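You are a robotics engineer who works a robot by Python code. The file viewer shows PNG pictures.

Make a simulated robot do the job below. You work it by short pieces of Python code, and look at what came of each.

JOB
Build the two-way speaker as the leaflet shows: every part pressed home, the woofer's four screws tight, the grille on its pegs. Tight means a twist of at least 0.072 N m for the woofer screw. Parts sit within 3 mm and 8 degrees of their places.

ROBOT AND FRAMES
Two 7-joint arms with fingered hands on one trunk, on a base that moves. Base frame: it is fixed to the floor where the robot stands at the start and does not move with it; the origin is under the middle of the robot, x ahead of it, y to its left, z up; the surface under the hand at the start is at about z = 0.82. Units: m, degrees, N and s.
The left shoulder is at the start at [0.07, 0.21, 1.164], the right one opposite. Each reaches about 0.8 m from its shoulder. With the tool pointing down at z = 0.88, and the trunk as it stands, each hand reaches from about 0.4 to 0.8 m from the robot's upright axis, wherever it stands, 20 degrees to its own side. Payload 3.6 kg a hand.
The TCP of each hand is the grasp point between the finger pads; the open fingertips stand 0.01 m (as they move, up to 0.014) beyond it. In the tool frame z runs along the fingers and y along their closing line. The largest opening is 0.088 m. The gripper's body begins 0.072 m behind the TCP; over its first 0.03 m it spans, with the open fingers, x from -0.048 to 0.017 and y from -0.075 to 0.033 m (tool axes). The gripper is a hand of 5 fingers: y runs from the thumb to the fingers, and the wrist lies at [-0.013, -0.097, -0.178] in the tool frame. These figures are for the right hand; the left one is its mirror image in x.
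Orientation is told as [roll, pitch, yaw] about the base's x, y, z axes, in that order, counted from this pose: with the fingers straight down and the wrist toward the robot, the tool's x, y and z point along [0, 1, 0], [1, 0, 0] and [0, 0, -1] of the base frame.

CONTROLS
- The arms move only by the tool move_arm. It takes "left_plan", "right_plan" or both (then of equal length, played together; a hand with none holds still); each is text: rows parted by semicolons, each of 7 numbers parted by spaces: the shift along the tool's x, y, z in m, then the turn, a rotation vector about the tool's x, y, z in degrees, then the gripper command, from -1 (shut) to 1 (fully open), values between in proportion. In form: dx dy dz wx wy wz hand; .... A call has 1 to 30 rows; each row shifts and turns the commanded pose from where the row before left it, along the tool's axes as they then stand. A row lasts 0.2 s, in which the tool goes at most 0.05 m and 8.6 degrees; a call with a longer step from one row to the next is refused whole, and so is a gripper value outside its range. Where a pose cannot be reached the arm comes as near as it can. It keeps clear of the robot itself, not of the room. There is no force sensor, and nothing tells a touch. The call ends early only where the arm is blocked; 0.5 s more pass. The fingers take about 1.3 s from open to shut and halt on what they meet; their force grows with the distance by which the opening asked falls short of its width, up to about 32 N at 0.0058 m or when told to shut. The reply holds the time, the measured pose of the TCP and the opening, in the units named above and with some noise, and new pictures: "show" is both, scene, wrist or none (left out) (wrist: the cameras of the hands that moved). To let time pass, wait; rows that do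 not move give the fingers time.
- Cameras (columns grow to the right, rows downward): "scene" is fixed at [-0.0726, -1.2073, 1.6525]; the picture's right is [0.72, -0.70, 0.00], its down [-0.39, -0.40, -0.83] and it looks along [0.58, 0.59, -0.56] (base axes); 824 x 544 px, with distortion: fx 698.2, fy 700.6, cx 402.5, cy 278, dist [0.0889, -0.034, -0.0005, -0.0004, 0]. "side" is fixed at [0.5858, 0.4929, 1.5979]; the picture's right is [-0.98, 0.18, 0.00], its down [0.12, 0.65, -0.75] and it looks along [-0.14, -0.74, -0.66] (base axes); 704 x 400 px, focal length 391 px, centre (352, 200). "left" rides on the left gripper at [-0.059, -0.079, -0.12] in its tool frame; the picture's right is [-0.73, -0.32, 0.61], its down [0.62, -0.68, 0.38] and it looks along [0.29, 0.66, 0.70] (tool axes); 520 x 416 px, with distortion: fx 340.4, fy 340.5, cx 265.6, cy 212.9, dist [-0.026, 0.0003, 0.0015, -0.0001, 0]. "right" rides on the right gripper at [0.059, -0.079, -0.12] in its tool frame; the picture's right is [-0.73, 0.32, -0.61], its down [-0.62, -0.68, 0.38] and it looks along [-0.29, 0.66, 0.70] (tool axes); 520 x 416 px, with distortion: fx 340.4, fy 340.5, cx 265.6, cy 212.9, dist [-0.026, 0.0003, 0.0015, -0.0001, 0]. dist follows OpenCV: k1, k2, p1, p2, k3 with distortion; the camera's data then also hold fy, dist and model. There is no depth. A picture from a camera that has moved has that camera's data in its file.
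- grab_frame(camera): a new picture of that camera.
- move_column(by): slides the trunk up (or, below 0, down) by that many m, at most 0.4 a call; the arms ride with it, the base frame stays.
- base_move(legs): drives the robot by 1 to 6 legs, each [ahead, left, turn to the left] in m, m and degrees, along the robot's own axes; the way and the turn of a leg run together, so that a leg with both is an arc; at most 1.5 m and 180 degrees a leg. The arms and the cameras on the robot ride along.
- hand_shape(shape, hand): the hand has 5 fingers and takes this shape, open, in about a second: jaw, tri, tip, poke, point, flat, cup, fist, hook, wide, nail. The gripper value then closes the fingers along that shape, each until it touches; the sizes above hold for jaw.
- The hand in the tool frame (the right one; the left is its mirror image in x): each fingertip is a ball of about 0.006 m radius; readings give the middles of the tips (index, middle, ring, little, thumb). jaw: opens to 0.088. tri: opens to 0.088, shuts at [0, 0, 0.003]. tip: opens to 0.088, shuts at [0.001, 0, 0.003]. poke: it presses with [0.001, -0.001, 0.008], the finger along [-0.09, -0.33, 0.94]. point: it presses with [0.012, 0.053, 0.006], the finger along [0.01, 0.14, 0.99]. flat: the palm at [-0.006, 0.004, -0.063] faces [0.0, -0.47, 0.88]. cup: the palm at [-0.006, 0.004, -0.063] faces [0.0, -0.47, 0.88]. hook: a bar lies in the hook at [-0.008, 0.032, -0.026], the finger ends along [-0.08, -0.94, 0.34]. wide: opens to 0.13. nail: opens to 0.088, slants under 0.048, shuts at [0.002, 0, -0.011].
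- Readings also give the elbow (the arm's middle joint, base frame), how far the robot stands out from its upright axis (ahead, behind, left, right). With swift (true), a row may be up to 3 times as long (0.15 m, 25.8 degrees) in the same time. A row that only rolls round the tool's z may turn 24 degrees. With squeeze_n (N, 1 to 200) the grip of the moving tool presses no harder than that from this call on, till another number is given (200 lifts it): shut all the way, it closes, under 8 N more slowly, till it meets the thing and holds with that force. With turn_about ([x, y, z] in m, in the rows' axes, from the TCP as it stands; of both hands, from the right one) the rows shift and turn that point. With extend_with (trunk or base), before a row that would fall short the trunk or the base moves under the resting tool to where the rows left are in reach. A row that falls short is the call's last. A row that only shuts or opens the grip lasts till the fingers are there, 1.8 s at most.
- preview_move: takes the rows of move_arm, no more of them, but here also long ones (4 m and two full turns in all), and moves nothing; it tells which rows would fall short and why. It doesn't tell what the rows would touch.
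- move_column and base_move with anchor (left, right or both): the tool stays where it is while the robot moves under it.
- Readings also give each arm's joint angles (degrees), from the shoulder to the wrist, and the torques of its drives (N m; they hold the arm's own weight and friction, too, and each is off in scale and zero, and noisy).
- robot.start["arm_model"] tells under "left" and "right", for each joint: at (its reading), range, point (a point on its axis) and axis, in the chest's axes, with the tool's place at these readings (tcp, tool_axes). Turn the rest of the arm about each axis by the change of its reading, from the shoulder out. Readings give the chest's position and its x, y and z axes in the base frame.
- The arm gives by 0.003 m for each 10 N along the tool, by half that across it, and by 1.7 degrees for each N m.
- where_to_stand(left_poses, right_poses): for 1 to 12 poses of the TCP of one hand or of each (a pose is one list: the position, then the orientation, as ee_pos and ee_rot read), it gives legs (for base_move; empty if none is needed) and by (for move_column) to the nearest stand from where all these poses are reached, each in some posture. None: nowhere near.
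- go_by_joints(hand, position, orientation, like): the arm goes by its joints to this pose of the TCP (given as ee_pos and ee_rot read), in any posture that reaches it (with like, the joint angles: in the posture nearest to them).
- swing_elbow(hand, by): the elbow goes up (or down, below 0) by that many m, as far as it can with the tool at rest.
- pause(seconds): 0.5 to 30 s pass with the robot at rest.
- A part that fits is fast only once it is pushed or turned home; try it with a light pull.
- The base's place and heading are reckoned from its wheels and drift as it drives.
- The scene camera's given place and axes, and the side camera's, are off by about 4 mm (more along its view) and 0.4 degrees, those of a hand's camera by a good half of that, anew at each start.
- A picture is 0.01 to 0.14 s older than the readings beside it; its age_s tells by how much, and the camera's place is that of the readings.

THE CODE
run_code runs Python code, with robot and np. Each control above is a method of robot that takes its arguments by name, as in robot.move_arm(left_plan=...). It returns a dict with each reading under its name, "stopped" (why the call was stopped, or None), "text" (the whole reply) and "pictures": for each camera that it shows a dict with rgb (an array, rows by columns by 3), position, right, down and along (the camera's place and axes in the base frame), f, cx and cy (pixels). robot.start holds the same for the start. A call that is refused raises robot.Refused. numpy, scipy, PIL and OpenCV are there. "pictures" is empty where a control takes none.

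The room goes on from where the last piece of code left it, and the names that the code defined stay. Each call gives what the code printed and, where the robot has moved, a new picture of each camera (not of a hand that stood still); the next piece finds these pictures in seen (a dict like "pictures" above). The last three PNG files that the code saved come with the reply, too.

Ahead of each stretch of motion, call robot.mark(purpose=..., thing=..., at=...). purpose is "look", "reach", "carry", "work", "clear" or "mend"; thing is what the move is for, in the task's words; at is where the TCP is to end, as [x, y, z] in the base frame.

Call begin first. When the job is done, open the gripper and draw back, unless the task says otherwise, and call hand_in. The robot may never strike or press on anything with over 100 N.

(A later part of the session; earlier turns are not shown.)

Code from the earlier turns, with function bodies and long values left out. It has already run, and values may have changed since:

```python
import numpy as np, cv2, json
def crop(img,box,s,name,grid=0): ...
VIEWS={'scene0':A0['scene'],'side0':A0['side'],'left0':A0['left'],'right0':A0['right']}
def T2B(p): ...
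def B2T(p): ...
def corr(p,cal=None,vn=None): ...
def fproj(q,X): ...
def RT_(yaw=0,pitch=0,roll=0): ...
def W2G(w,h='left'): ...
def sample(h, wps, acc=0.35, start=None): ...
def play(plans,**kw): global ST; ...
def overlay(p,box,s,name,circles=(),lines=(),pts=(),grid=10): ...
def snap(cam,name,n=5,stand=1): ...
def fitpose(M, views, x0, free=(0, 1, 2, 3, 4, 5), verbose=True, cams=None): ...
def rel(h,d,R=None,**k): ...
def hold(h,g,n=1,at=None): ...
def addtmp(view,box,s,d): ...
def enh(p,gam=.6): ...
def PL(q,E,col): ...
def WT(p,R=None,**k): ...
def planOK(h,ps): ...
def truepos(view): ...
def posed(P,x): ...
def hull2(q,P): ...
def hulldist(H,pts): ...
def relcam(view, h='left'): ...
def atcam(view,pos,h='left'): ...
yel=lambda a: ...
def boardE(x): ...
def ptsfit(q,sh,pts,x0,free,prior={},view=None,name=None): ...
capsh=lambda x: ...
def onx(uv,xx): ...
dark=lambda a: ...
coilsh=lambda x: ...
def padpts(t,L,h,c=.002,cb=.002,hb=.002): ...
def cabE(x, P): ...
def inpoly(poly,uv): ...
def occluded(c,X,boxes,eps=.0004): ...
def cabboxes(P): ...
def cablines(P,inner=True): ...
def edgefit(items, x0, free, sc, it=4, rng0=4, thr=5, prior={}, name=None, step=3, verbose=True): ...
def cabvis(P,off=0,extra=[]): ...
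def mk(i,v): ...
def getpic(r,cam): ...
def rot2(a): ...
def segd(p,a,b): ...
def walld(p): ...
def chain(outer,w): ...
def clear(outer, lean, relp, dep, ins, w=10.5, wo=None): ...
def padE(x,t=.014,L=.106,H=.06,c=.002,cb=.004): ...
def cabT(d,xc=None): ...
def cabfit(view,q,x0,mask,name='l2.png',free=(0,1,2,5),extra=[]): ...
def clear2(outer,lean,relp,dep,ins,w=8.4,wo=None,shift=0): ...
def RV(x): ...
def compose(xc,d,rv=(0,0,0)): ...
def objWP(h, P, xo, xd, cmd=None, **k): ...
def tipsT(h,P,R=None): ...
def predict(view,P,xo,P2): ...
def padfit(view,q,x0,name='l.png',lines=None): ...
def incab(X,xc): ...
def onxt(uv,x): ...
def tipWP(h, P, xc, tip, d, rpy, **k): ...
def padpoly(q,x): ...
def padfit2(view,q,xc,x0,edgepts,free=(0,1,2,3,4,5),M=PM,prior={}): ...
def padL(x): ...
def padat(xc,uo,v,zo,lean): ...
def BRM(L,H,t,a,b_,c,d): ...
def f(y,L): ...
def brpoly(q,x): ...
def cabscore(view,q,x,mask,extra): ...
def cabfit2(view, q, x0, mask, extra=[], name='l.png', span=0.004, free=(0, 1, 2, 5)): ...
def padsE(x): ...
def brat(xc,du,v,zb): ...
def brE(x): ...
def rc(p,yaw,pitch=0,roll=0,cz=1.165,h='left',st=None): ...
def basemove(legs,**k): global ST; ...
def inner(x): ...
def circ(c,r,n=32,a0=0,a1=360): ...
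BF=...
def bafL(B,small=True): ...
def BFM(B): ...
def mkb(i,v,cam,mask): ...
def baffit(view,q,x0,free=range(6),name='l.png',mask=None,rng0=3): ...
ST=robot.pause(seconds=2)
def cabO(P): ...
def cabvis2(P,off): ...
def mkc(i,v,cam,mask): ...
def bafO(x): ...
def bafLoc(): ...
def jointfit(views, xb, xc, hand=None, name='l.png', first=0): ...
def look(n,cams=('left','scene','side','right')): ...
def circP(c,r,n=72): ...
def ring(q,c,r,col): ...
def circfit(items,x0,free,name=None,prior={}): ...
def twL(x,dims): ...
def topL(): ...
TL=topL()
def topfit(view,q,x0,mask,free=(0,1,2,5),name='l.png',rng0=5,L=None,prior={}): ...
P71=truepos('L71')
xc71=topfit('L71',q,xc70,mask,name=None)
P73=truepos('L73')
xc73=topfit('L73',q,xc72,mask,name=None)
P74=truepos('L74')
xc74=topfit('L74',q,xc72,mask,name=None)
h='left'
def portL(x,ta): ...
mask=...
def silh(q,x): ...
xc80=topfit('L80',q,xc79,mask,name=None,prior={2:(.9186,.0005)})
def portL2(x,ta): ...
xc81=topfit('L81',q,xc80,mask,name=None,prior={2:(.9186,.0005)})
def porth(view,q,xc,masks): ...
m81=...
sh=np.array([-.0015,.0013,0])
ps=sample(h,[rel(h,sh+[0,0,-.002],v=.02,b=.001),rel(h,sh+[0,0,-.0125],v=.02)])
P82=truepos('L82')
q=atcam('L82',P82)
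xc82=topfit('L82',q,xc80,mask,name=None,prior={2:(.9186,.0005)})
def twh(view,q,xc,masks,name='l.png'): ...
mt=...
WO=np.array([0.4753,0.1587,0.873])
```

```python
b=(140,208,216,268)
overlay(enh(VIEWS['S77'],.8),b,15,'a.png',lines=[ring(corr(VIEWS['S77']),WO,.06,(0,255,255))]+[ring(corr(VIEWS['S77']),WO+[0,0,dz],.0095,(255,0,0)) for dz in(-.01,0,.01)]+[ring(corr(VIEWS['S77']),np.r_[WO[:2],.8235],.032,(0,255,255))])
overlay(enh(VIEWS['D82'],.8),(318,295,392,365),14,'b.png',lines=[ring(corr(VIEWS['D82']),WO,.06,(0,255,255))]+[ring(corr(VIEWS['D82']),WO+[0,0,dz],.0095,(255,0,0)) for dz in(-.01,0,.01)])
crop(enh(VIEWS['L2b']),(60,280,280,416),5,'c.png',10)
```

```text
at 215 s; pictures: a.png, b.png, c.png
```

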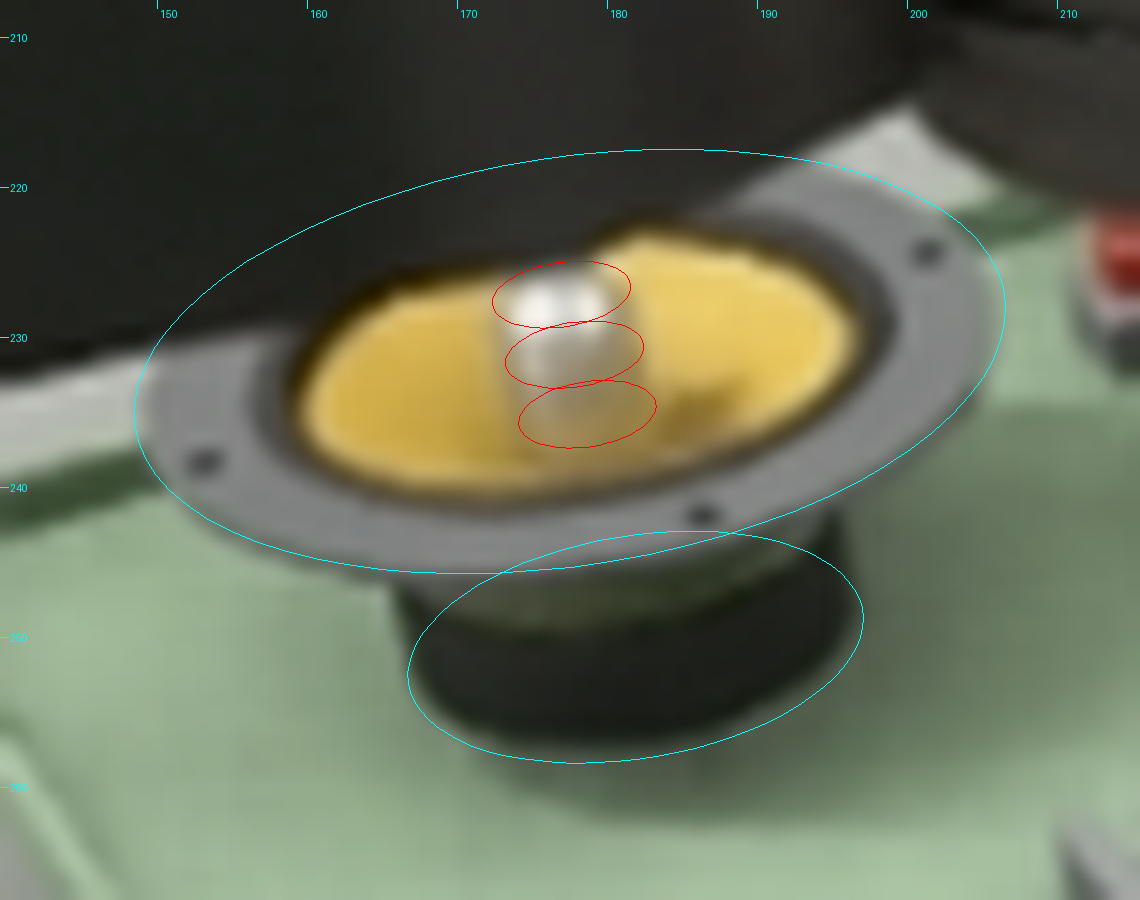

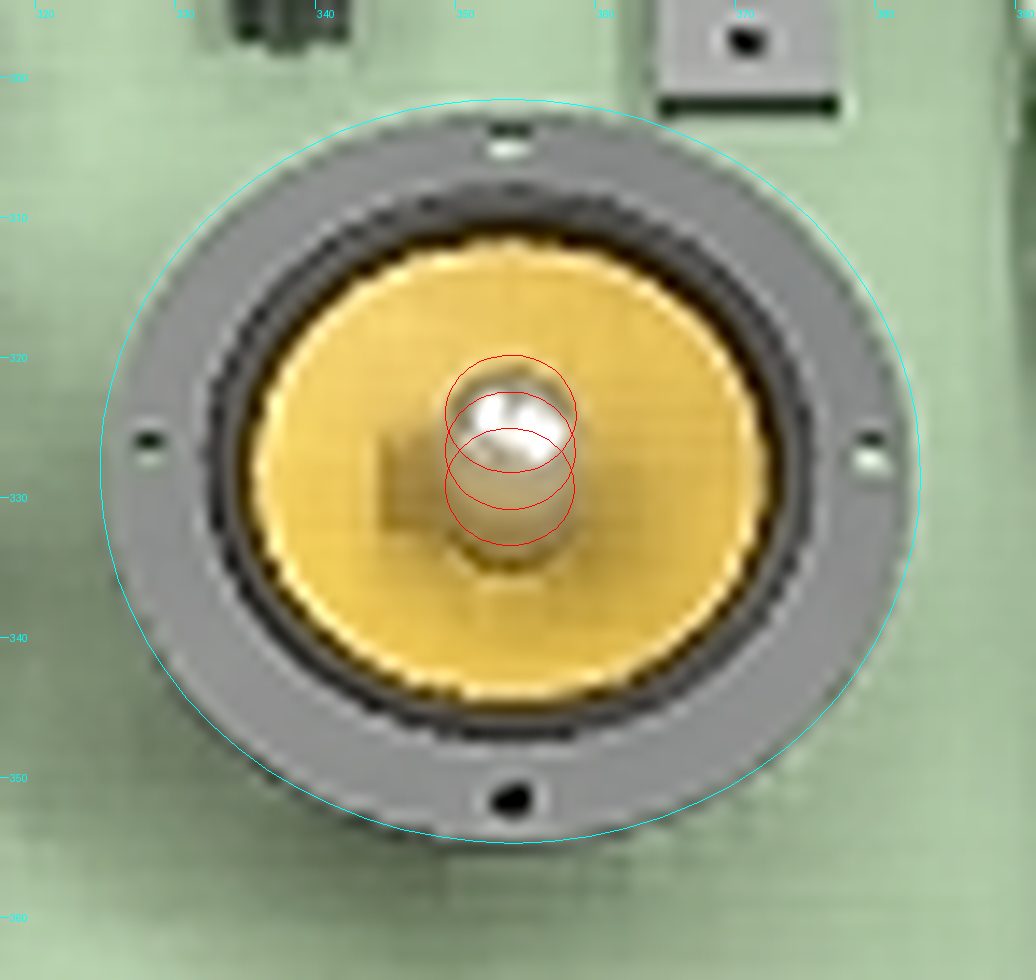

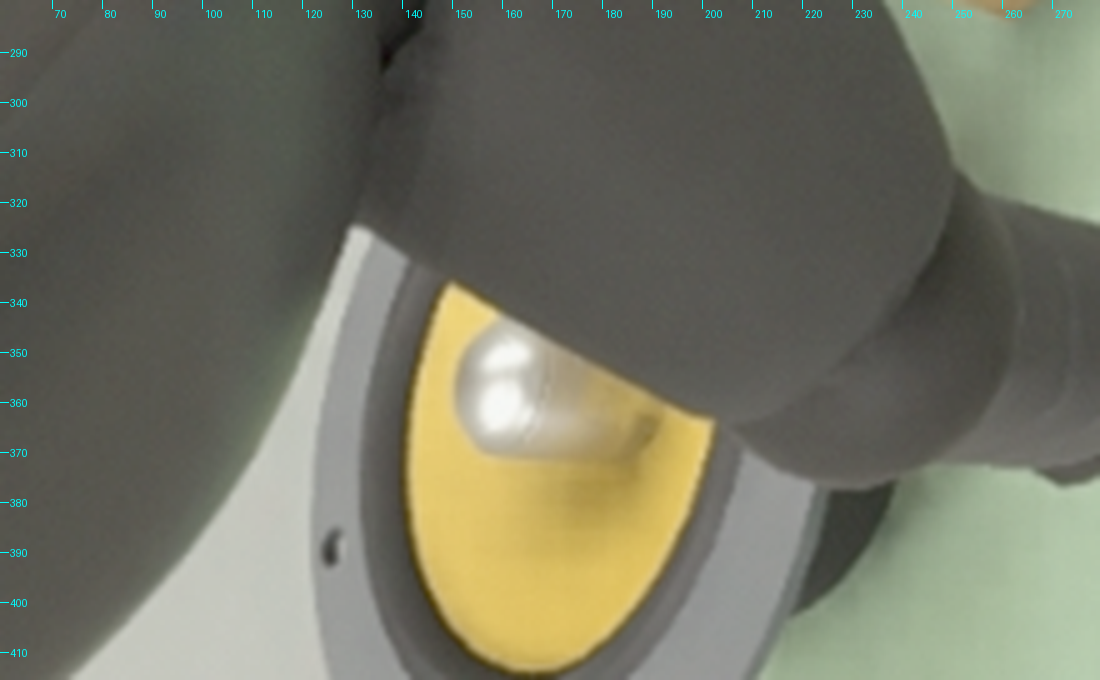

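```python
wh=posed(np.array([0,.055,0]),xc82); print(wh)
for yaw in (-20,-10,0,10,20):
    print(yaw,rc(WO,yaw),rc(WO+[0,0,.12],yaw)[0],rc((0.56,-0.15,1.0),yaw),rc(wh+[0,0,.07],yaw)[0],rc(wh+[0,0,.005],yaw))
Rw=RT_(0); cyw=B2T(Rw@np.array([0,.0010,0]))
wps=[rel(h,[0,0,.06],v=.12,b=.02),WT((0.59,-0.30,1.0),RT_(-20),b=.1),WT(WO+cyw+[0.01,-0.03,.08],Rw,g=W2G(.032),b=.03),WT(WO+cyw+[0,0,.045],Rw,v=.12)]
ps=sample(h,wps); print(len(ps),planOK(h,ps))
```

```text
[ 0.6283 -0.4839  0.9186]
-20 (np.float64(0.0), [38, 96, -67, 80, 138, -39, -63]) 0.0 (np.float64(0.0), [64, 74, -58, 121, 72, -66, 26]) 0.0 (np.float64(0.0), [85, 15, -95, 92, 51, -66, 66])
-10 (np.float64(0.0), [40, 99, -70, 85, 130, -31, -47]) 0.0 (np.float64(0.0), [69, 74, -64, 124, 65, -69, 41]) 0.0 (np.float64(0.0), [93, 11, -105, 91, 55, -66, 82])
0 (np.float64(0.0), [34, 101, -66, 90, 118, -24, -26]) 0.0 (np.float64(0.0), [79, 73, -75, 125, 60, -73, 55]) 0.0 (np.float64(0.0), [99, 6, -112, 89, 60, -67, 95])
10 (np.float64(0.0), [23, 103, -58, 94, 99, -18, 4]) 0.0 (np.float64(0.0), [99, 71, -98, 126, 58, -74, 70]) 0.0 (np.float64(0.0), [103, 1, -118, 86, 66, -69, 105])
20 (np.float64(0.0), [19, 104, -55, 98, 73, -20, 38]) 0.0 (np.float64(0.0), [115, 66, -117, 126, 59, -76, 85]) 0.0 (np.float64(0.0), [105, -4, -122, 83, 73, -71, 113])
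24 True
at 215 s; pictures: scene, side
```

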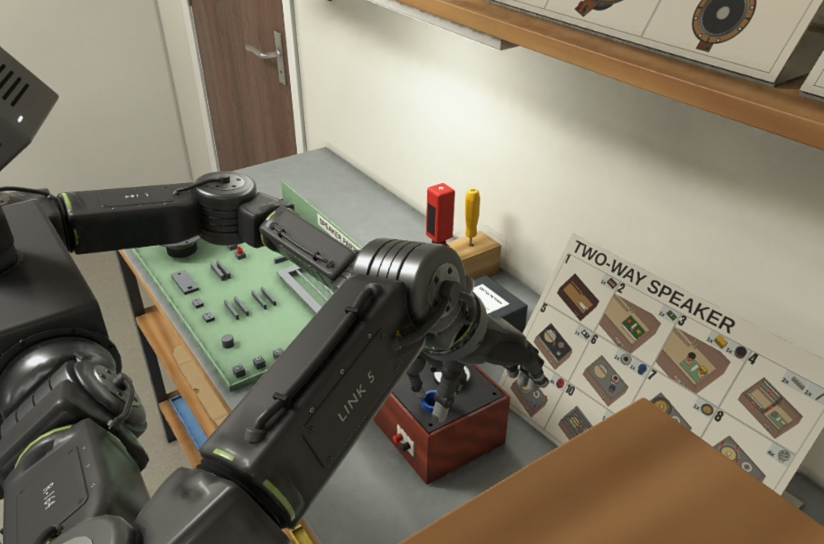

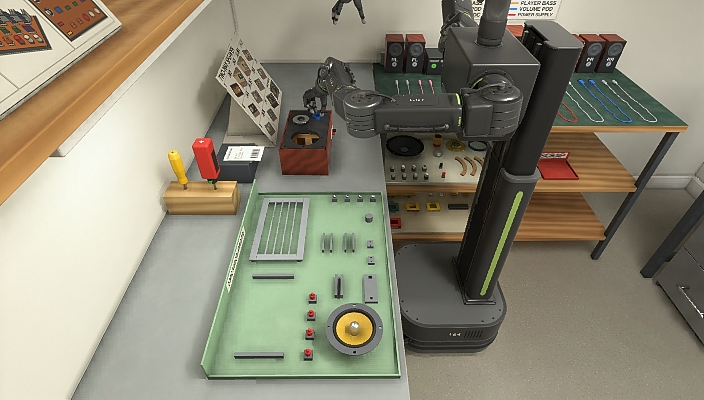

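```python
Rw=RT_(-5); cyw=B2T(Rw@np.array([0,.0010,0]))
wps=[rel(h,[0,0,.06],v=.12,b=.02),WT((0.59,-0.30,1.0),RT_(-20),b=.1),WT(WO+cyw+[0.01,-0.03,.08],Rw,g=W2G(.032),b=.03),WT(WO+cyw+[0,0,.045],Rw,v=.12)]
ps=sample(h,wps)
robot.mark(purpose='reach',thing='woofer',at=list(T2B(WO)))
if planOK(h,ps): play({h:ps})
look(83)
crop(enh(VIEWS['L83'],.8),(180,160,460,416),4,'a.png',10)
crop(enh(VIEWS['S83'],.7),(370,330,520,450),7,'b.png',10)
```

```text
TEXT: ["left joints allow a turn about the tool's z of: [50.0, -80.0]"]
left t 221.1 T [0.4776 0.1583 0.9164] rpy [-0.1 -0.1 -5. ] err mm [ 0.5  0.1 -1.3] deg [-0.1 -0.1  0. ] w 0.0307 chest 1.1637 
   q [85.6, 101.1, -98.9, 89.4, 107.0, -42.1, -26.2] 
   tq [5.09, 1.56, 5.22, 0.02, 0.09, 0.55, 0.14] stopped None
L83 tool by cam pose [0.4789 0.1582 0.9179] minus cmd [ 1.8 -0.1  0.2] [-0.01 -0.13 -0.06]
R83 tool by cam pose [ 0.4899 -0.8236  1.169 ] minus cmd [3.3 5.4 1.7] [-0.09 -0.04  0.05]
at 221 s; pictures: scene, left, side, a.png, b.png
```

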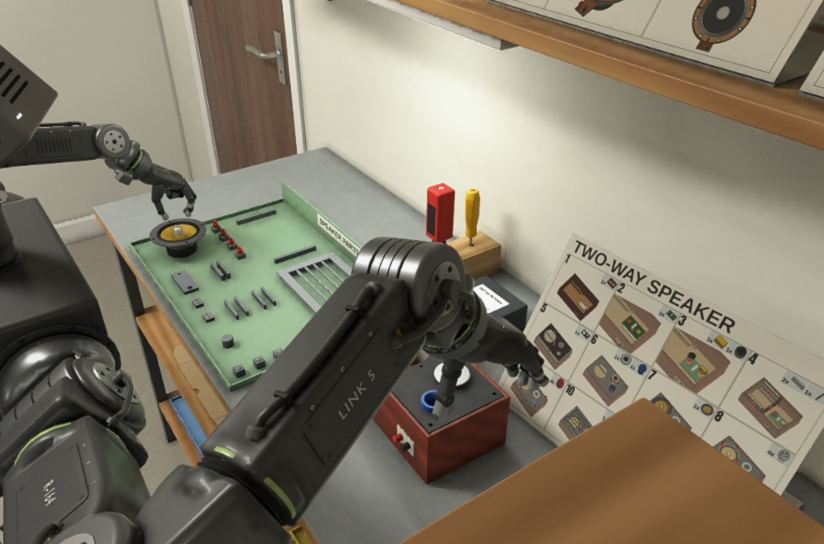

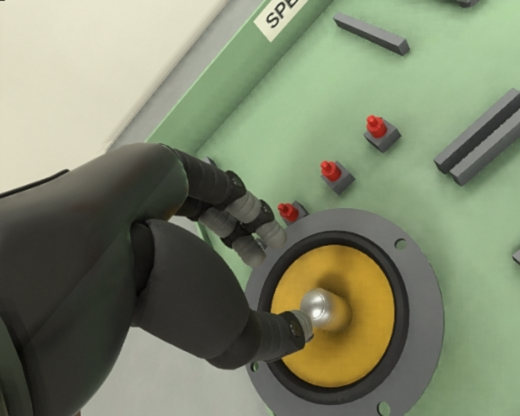

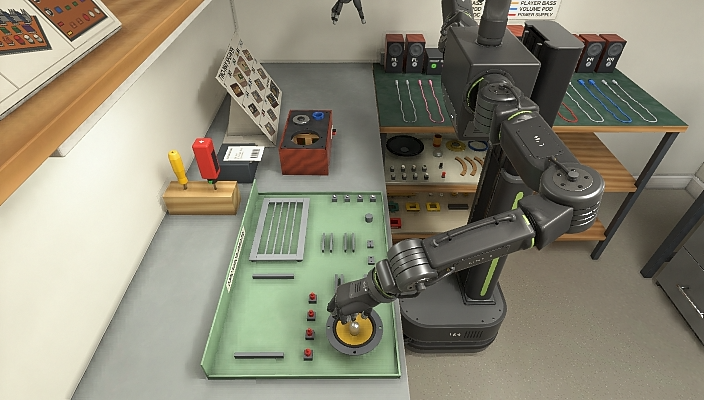

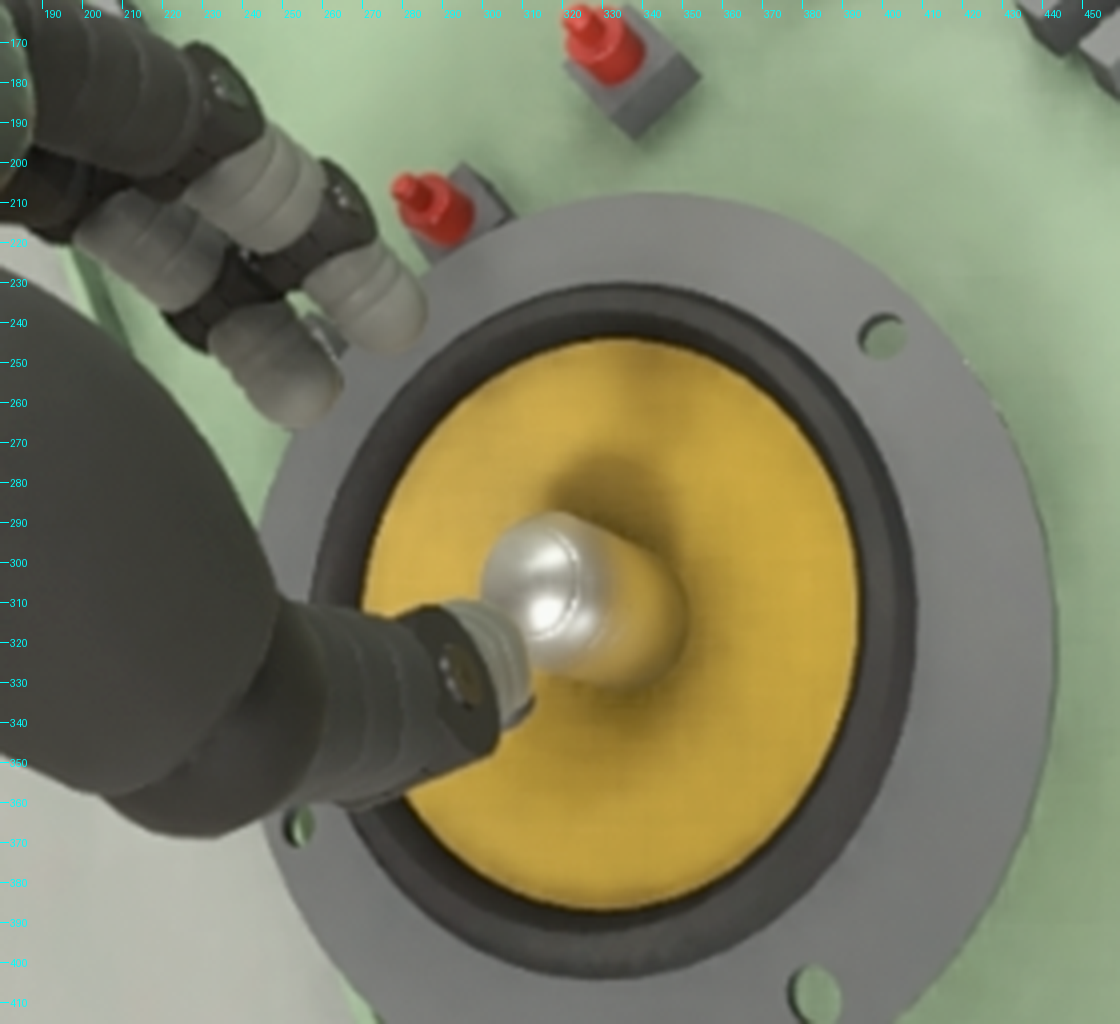

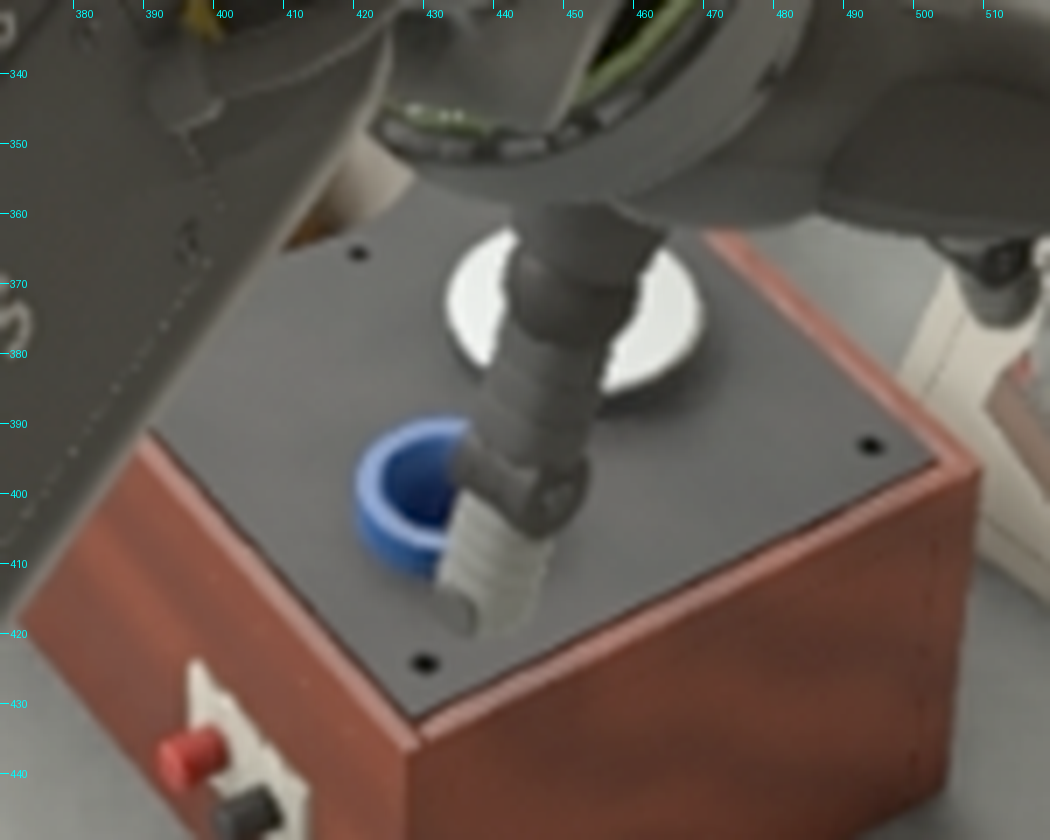

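```python
P83=truepos('L83'); q83=atcam('L83',P83); print(P83)
def wooL(x,W=None):
    R,rh,rs,zs,rc_,zc=(x[6:12] if W is None else W)
    L=circ([0,0,0],R,90)+circ([0,0,zs],rs,64)+circ([0,0,zc],rc_,64)
    for a in (0,90,180,270): L+=circ([.053*np.cos(np.radians(a)),.053*np.sin(np.radians(a)),0],rh,12)
    return posed(np.array(L),x)
m83=[np.array([(0,416),(0,185),(120,140),(190,140),(240,170),(278,205),(290,240),(280,252),(266,262),(255,272),(248,300),(285,306),(305,310),(316,335),(300,350),(268,364),(245,364),(240,372),(200,416)],float)]
xw=edgefit([dict(view='L83',cam=q83,lines=wooL,mask=m83,ds=.001)],np.r_[WO+[.001,0,0],0,0,0,.059,.0025,.045,0,.037,0],[0,1,2,5,6,7,8,9,10,11],[.001]*3+[1]*3+[.001]*6,name='l.png',rng0=5,thr=3,it=5)
print(xw)
```

```text
[0.4781 0.1574 0.9173]
edgefit [470.89 159.07 878.8    1.46  56.74   0.43  42.82   0.66  37.33   3.49] n 446 med 0.22 sd [0.41 0.31 0.85 0.4  0.33 0.25 0.25 0.32 0.24 0.44]
[0.4709 0.1591 0.8788 0.     0.     1.4551 0.0567 0.0004 0.0428 0.0007 0.0373 0.0035]
at 221 s; pictures: l.png
```

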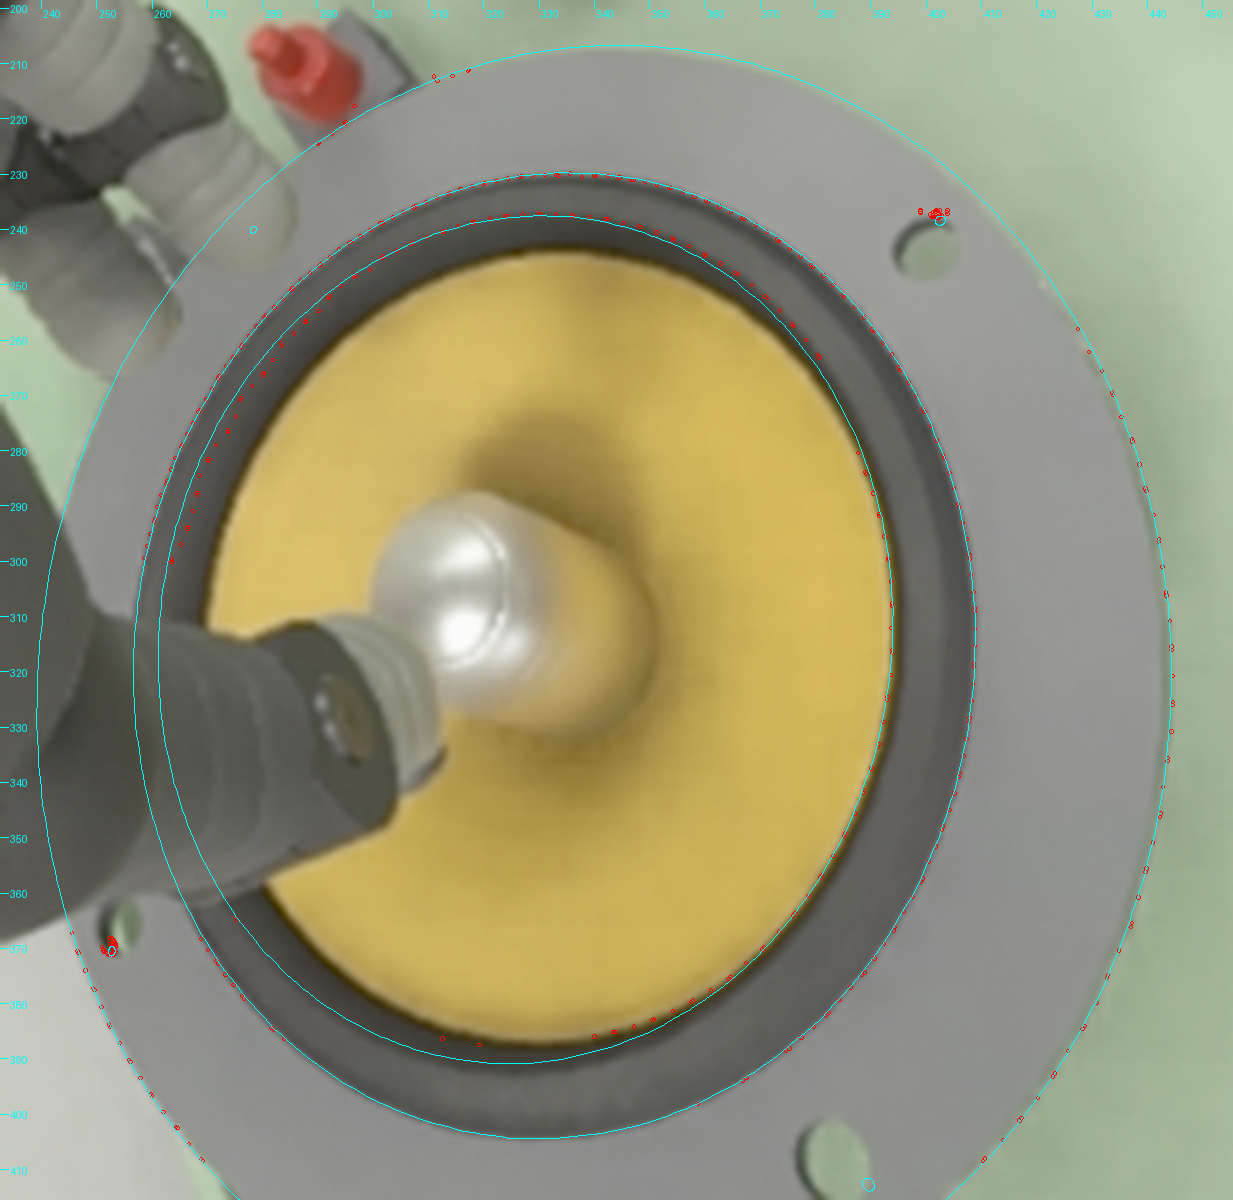

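```python
WM={'w_my':[0,-.053,0],'w_mx':[-.053,0,0],'w_py':[0,.053,0],'w_px':[.053,0,0]}
addtmp('L83',(180,160,460,416),4,{'w_my':(883,336),'w_mx':(815,996),'w_py':(298,826)})
x=fitpose(WM,['L83'],np.r_[WO,0,0,0],(0,1,2,5),cams=[q83])
xw=edgefit([dict(view='L83',cam=q83,lines=wooL,mask=m83,ds=.001)],np.r_[x,.059,.0026,.0455,0,.0375,0],[0,1,2,5,6,7,8,9,10,11],[.001]*3+[1]*3+[.001]*6,name='l.png',rng0=3,thr=3,it=5)
print(xw)
```

```text
['L83'] pose [0.4744 0.1617 0.8718] [0.   0.   0.07] rms 0.21 sd [0.13 0.14 0.36 0.11] []
edgefit [473.92 161.42 872.08   0.21  59.01   2.94  44.61   0.93  36.96  -2.22] n 643 med 0.13 sd [0.32 0.24 0.69 0.28 0.25 0.18 0.19 0.26 0.17 0.29]
[ 0.4739  0.1614  0.8721  0.      0.      0.2091  0.059   0.0029  0.0446  0.0009  0.037  -0.0022]
at 221 s; pictures: l.png
```

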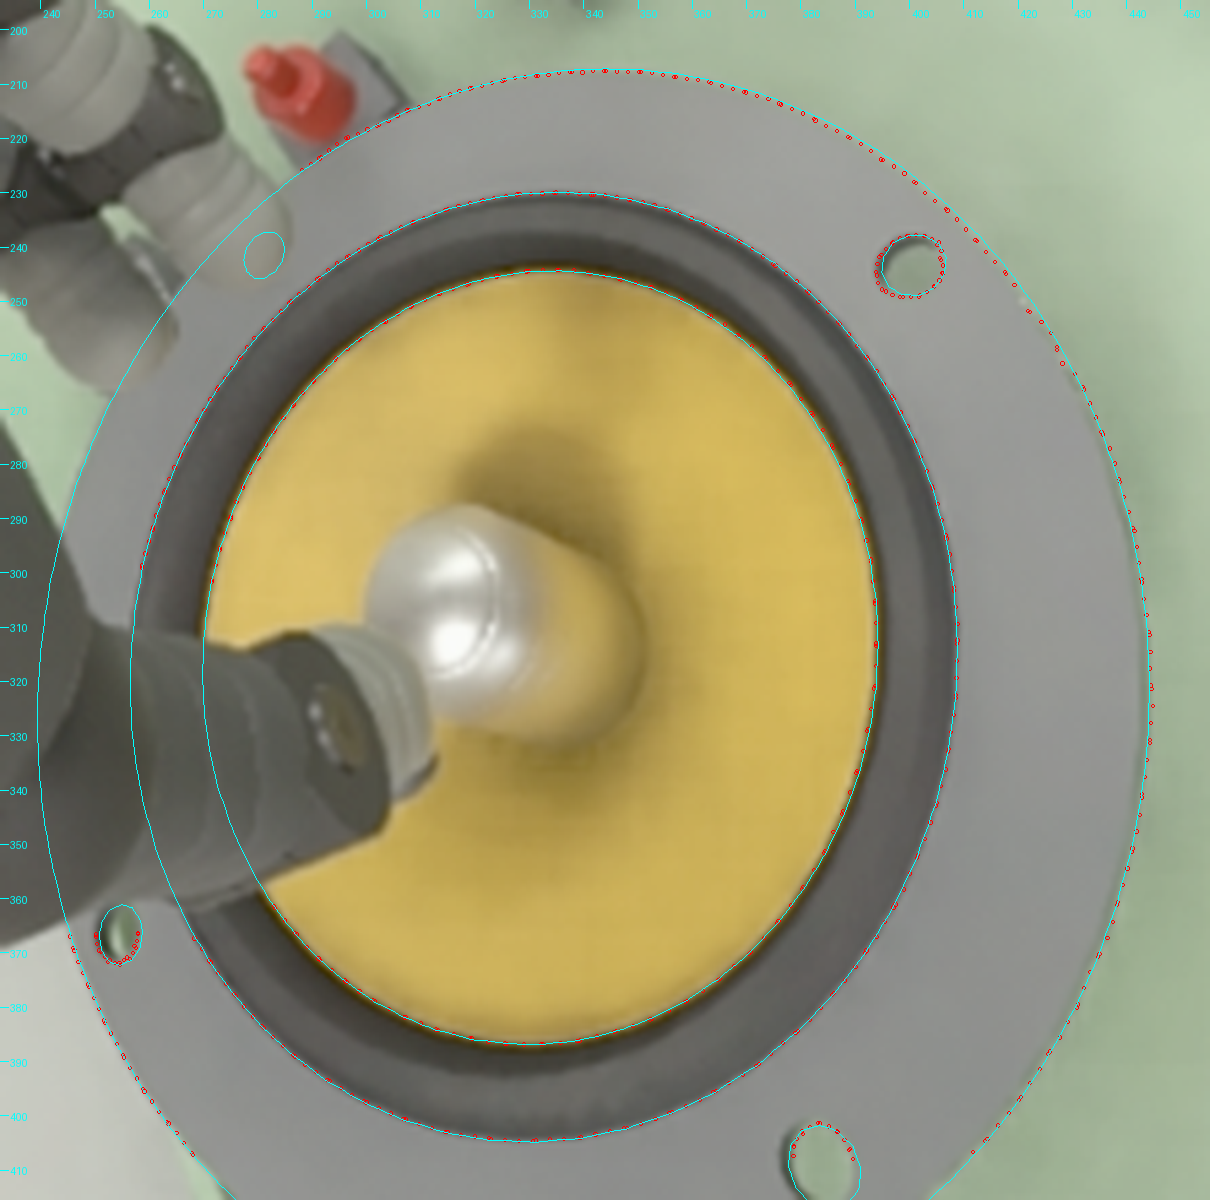

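```python
WD=xw[6:].copy(); XW0=xw[:6].copy(); XW0[:3]=(xw[:3]+x[:3])/2; XW0[5]=.12
overlay(enh(VIEWS['L83'],.8),(285,270,365,350),14,'a.png',lines=[ring(q83,XW0[:3]+[0,0,dz],r,c) for dz,r,c in((-.016,.010,(0,0,255)),(0,.010,(0,255,0)),(.006,.010,(255,0,0)),(.012,.006,(255,0,255)))])
```

```text
at 221 s; pictures: a.png
```

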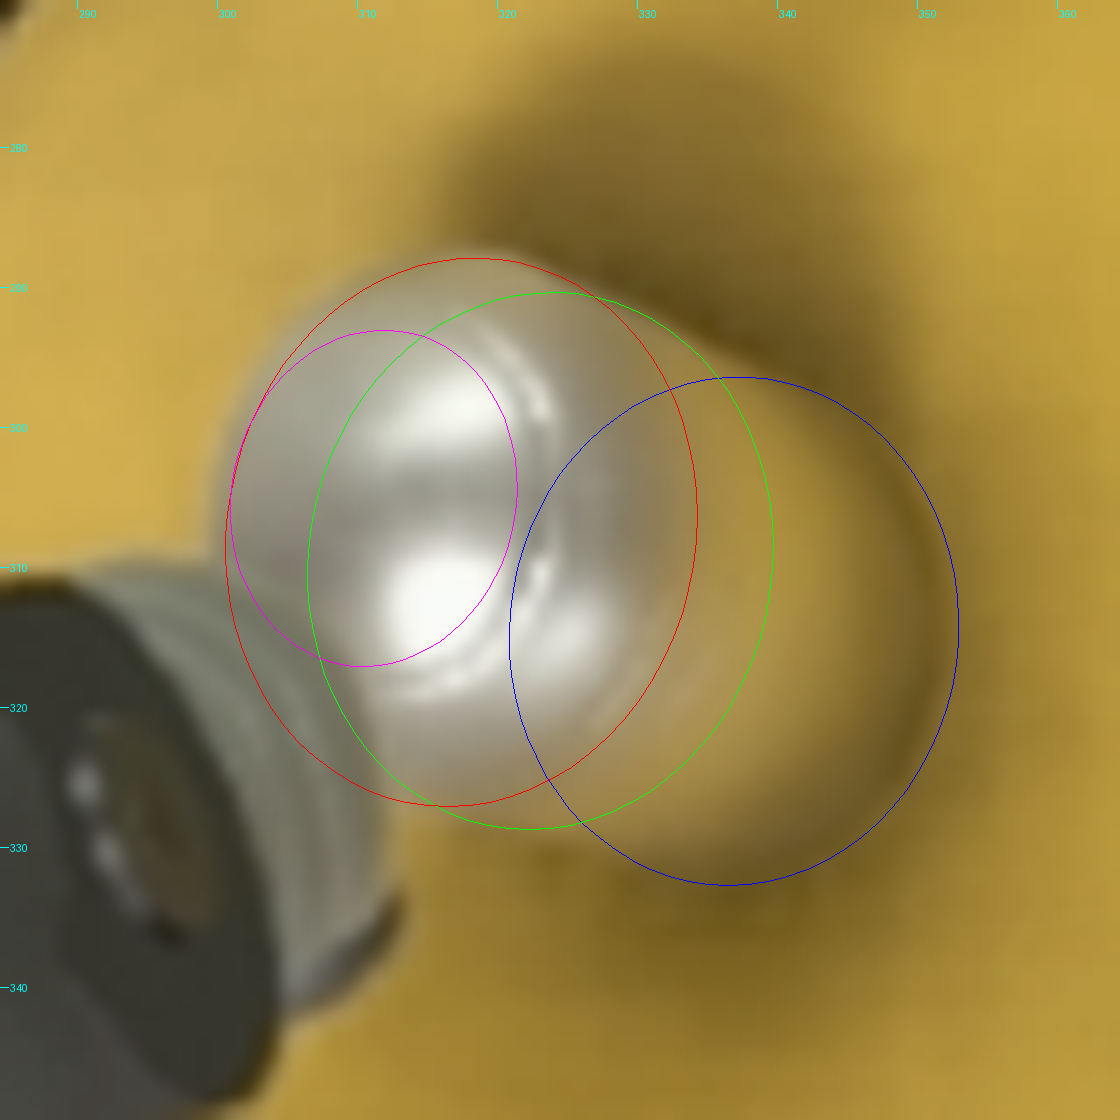

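```python
tgt=XW0[:3]+B2T(Rw@np.array([0,.0018,0]))+[0,0,.003]
d=tgt-P83; print(d*1000)
robot.mark(purpose='reach',thing='woofer',at=list(T2B(tgt)))
ps=sample(h,[rel(h,np.r_[d[:2],-.012],v=.08,b=.005),rel(h,d,v=.05)])
ps+=hold(h,-1.,1,at=ps[-1])
play({h:ps},squeeze_n=18)
look(84,('left','side'))
P84=truepos('L84'); q84=atcam('L84',P84)
m84=[np.array([(0,416),(0,185),(120,140),(190,140),(245,175),(282,212),(300,250),(305,300),(312,325),(298,345),(262,358),(240,372),(200,416)],float)]
xw84=edgefit([dict(view='L84',cam=q84,lines=lambda x:wooL(x,WD),mask=m84,ds=.001)],XW0,range(6),[.001]*3+[1]*3,name='l.png',rng0=4,thr=3,it=5)
print(P84,ST['left_fingertips'])
```

```text
[ -2.108    3.9468 -42.33  ]
TEXT: ["left joints allow a turn about the tool's z of: [60.0, -10.0]"]
left t 224.2 T [0.4742 0.1637 0.8734] rpy [-0.1 -0.1 -5. ] err mm [-0.8  1.6 -2. ] deg [-0.1 -0.1  0. ] w 0.0113 chest 1.1637 
   q [83.1, 98.8, -105.1, 86.1, 113.1, -34.4, -32.4] 
   tq [6.24, 1.31, 5.15, 0.06, 0.29, 0.63, 0.1] stopped None
L84 tool by cam pose [0.4744 0.1622 0.8732] minus cmd [-0.5  0.  -2.2] [ 0.08 -0.14 -0.08]
edgefit [473.42 161.47 871.41   0.65  -0.6    0.65] n 477 med 0.16 sd [0.09 0.07 0.21 0.34 0.24 0.2 ]
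[0.4742 0.1622 0.8734] [[-0.0086, 0.0108, 0.0032], [0.0079, 0.0098, 0.0032], [0.0205, -0.0062, -0.0509], [0.0297, -0.0072, -0.056], [-0.0001, -0.0126, 0.0015]]
at 224 s; pictures: scene, left, side, l.png
```

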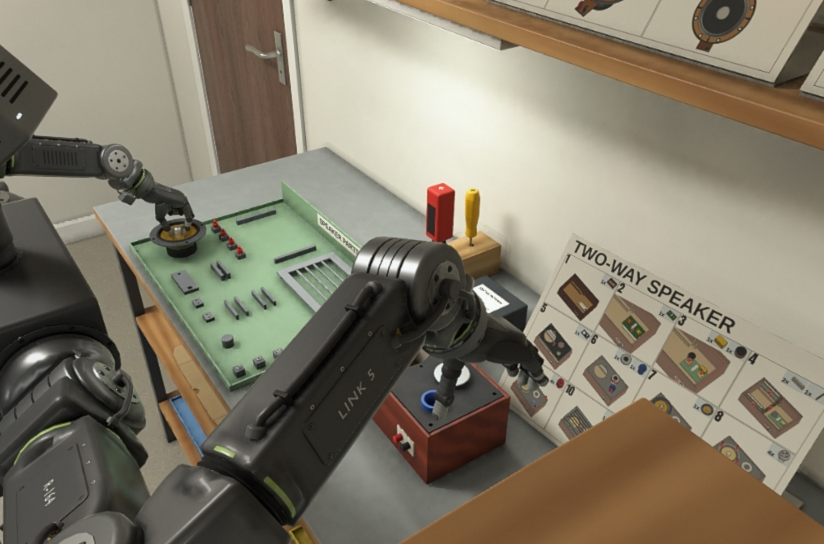

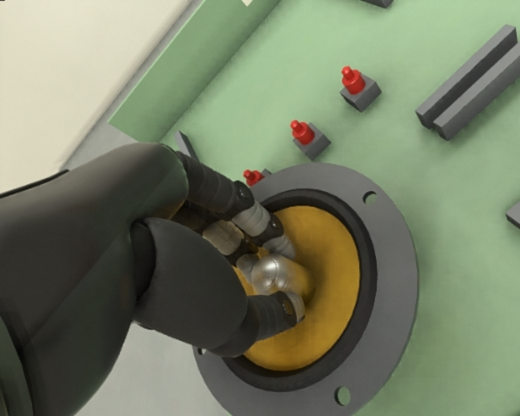

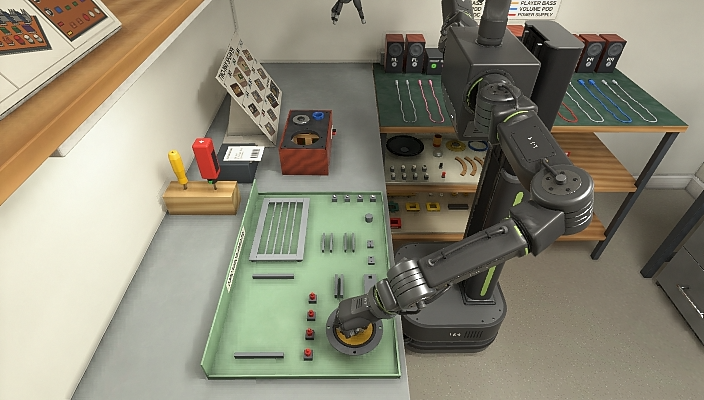

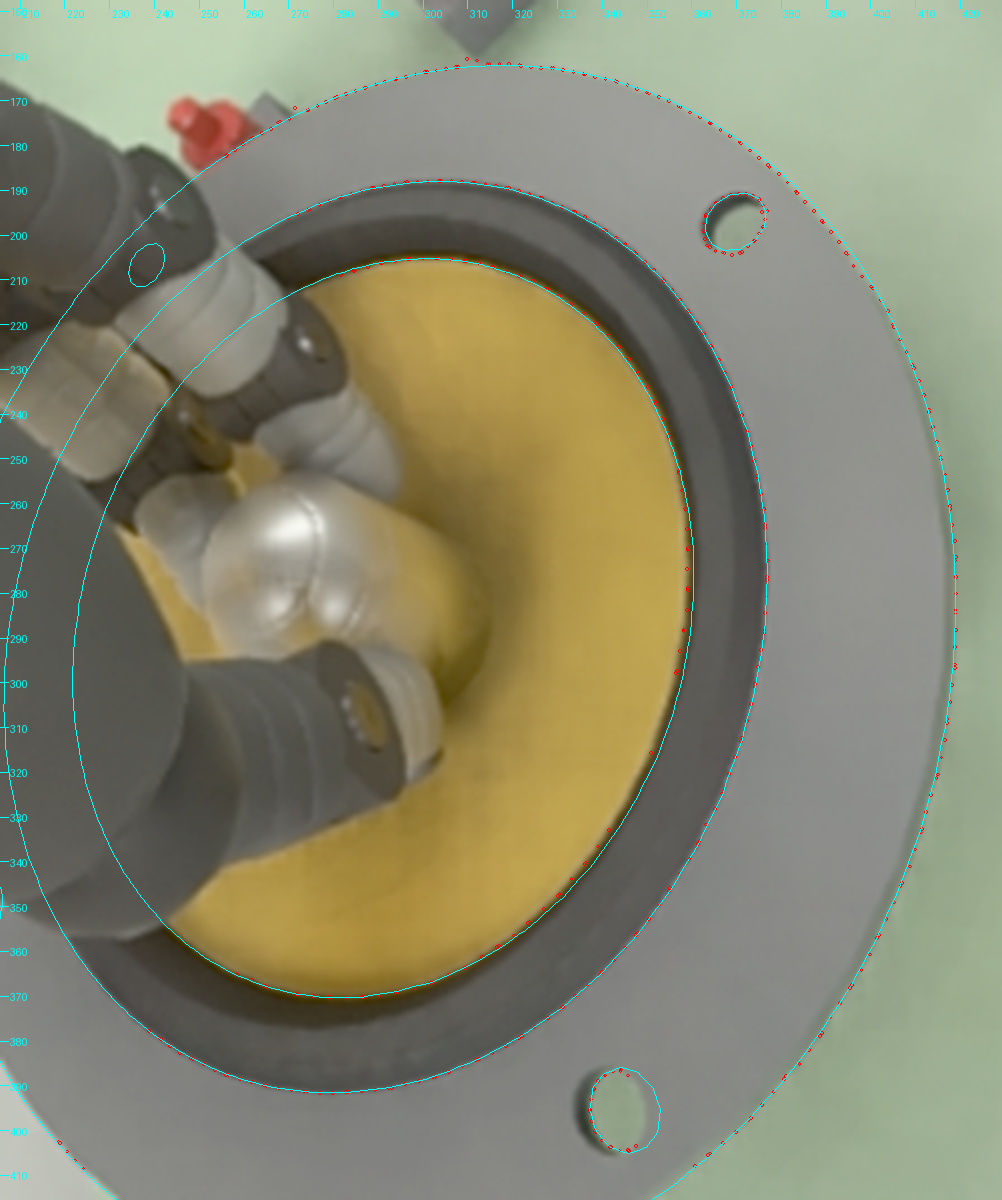

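```python
XCc=np.array([.6276,-.5388,.9187,0,0,-1.1]); wh=posed(np.array([0,.055,0]),XCc)
robot.mark(purpose='carry',thing='woofer',at=list(T2B(wh+[0,0,.072])))
play({h:sample(h,[rel(h,[0,0,.025],v=.06)])},squeeze_n=18)
look(85,('left',))
P85=truepos('L85'); q85=atcam('L85',P85)
x0=predict('L84',P84,xw84,P85)
xw85=edgefit([dict(view='L85',cam=q85,lines=lambda x:wooL(x,WD),mask=m84,ds=.001)],x0,range(6),[.001]*3+[1]*3,name='l.png',rng0=5,thr=3,it=5)
print((xw85-x0)*[1000,1000,1000,1,1,1])
```

```text
TEXT: ["left joints allow a turn about the tool's z of: [60.0, -80.0]"]
left t 225.3 T [0.4764 0.1644 0.8985] rpy [-0.1 -0.1 -5. ] err mm [ 1.4  2.2 -1.9] deg [-0.1 -0.1  0. ] w 0.0113 chest 1.1627 
   q [83.7, 100.3, -100.8, 87.7, 110.0, -38.9, -29.4] 
   tq [8.18, 2.54, 6.55, -0.42, 0.41, 0.96, 0.1] stopped None
L85 tool by cam pose [0.4755 0.1625 0.8995] minus cmd [ 0.5  0.4 -0.8] [ 0.02 -0.   -0.07]
edgefit [475.46 161.89 896.47   0.16   0.24   0.15] n 471 med 0.16 sd [0.09 0.07 0.18 0.3  0.24 0.19]
[ 0.4097 -0.0886 -0.6639 -0.493   0.8465 -0.508 ]
at 225 s; pictures: scene, left, side, l.png
```

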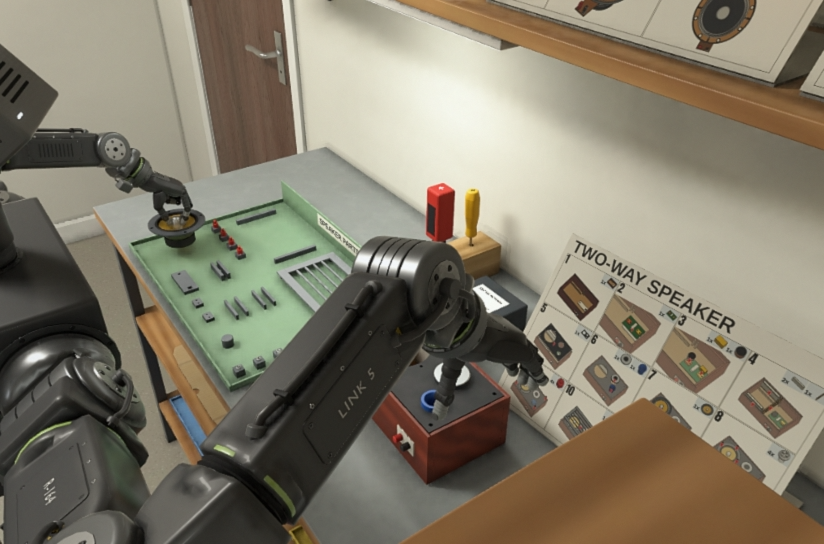

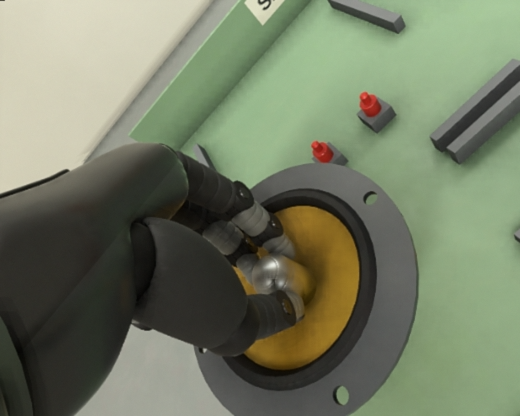

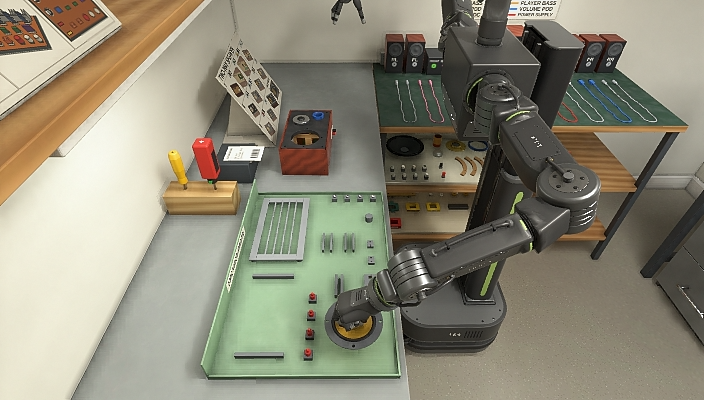

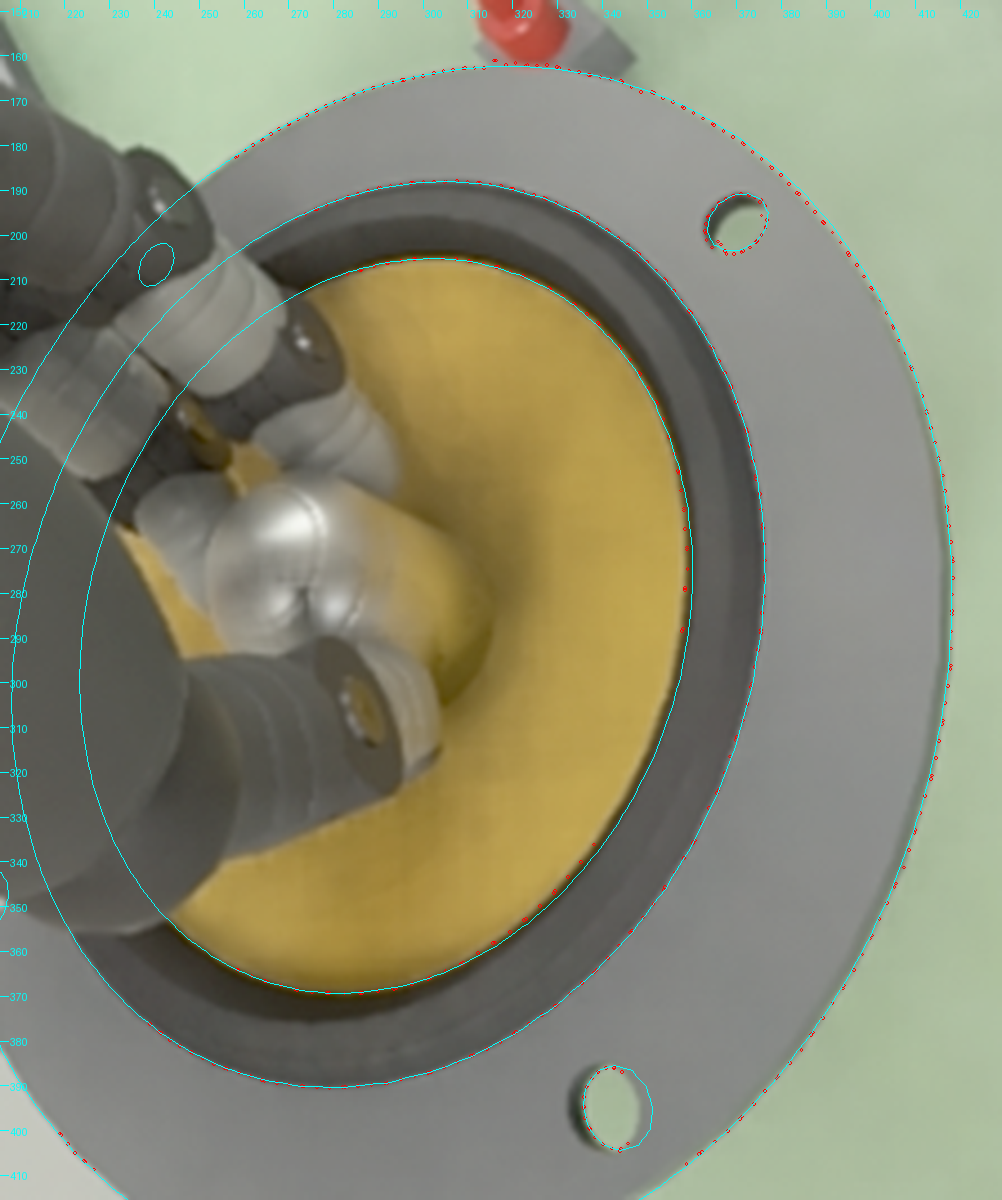

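```python
xd=compose(XCc,[0,.055,.061])
w=objWP(h,P85,xw85,xd,v=.08)
w1=dict(w); w1['p']=w['p']+[0,0,.015]; w1['v']=.2; w1['b']=.012
wps=[WT((0.50,0.12,0.98),b=.05,v=.2),WT((0.60,-0.15,1.0),b=.1,v=.2),w1,w]
ps=sample(h,wps); print(len(ps))
if planOK(h,ps): play({h:ps},squeeze_n=18)
look(86)
P86=truepos('L86'); q86=atcam('L86',P86)
x0=predict('L85',P85,xw85,P86)
xw86=edgefit([dict(view='L86',cam=q86,lines=lambda x:wooL(x,WD),mask=m84,ds=.001)],x0,range(6),[.001]*3+[1]*3,name='l.png',rng0=5,thr=3,it=5)
print((xw86-x0)*[1000,1000,1000,1,1,1])
overlay(enh(VIEWS['L86'],.6),(0,0,520,416),2.5,'a.png',lines=PL(q86,[e for e in posed(TL,XCc) if ((T2B(e)-q86['position'])@q86['along']).min()>.06],(255,255,0)))
```

```text
22
TEXT: ["left joints allow a turn about the tool's z of: [110.0, -60.0]"]
left t 230.9 T [ 0.629  -0.4823  0.9849] rpy [-0.2 -0.2 -6.4] err mm [0.8 1.3 1.3] deg [-0.1  0.1 -0.1] w 0.011 chest 1.1671 
   q [102.3, 11.0, -105.1, 93.4, 63.4, -68.8, 84.2] 
   tq [22.39, 1.53, 6.47, -1.12, -0.86, 0.19, 0.12] stopped None
L86 tool by cam pose [ 0.6282 -0.4837  0.9843] minus cmd [-0.  -0.2  0.7] [ 0.27  0.09 -0.13]
R86 tool by cam pose [ 0.4894 -0.8271  1.1686] minus cmd [2.8 1.8 1.3] [-0.08 -0.03  0.03]
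edgefit [ 628.53 -483.76  981.3     1.04    0.75   -2.37] n 448 med 0.17 sd [0.1  0.07 0.25 0.39 0.23 0.2 ]
[ 0.432   0.8161 -0.7671  1.0356  0.7454 -1.2711]
at 231 s; pictures: scene, left, side, l.png, a.png
```

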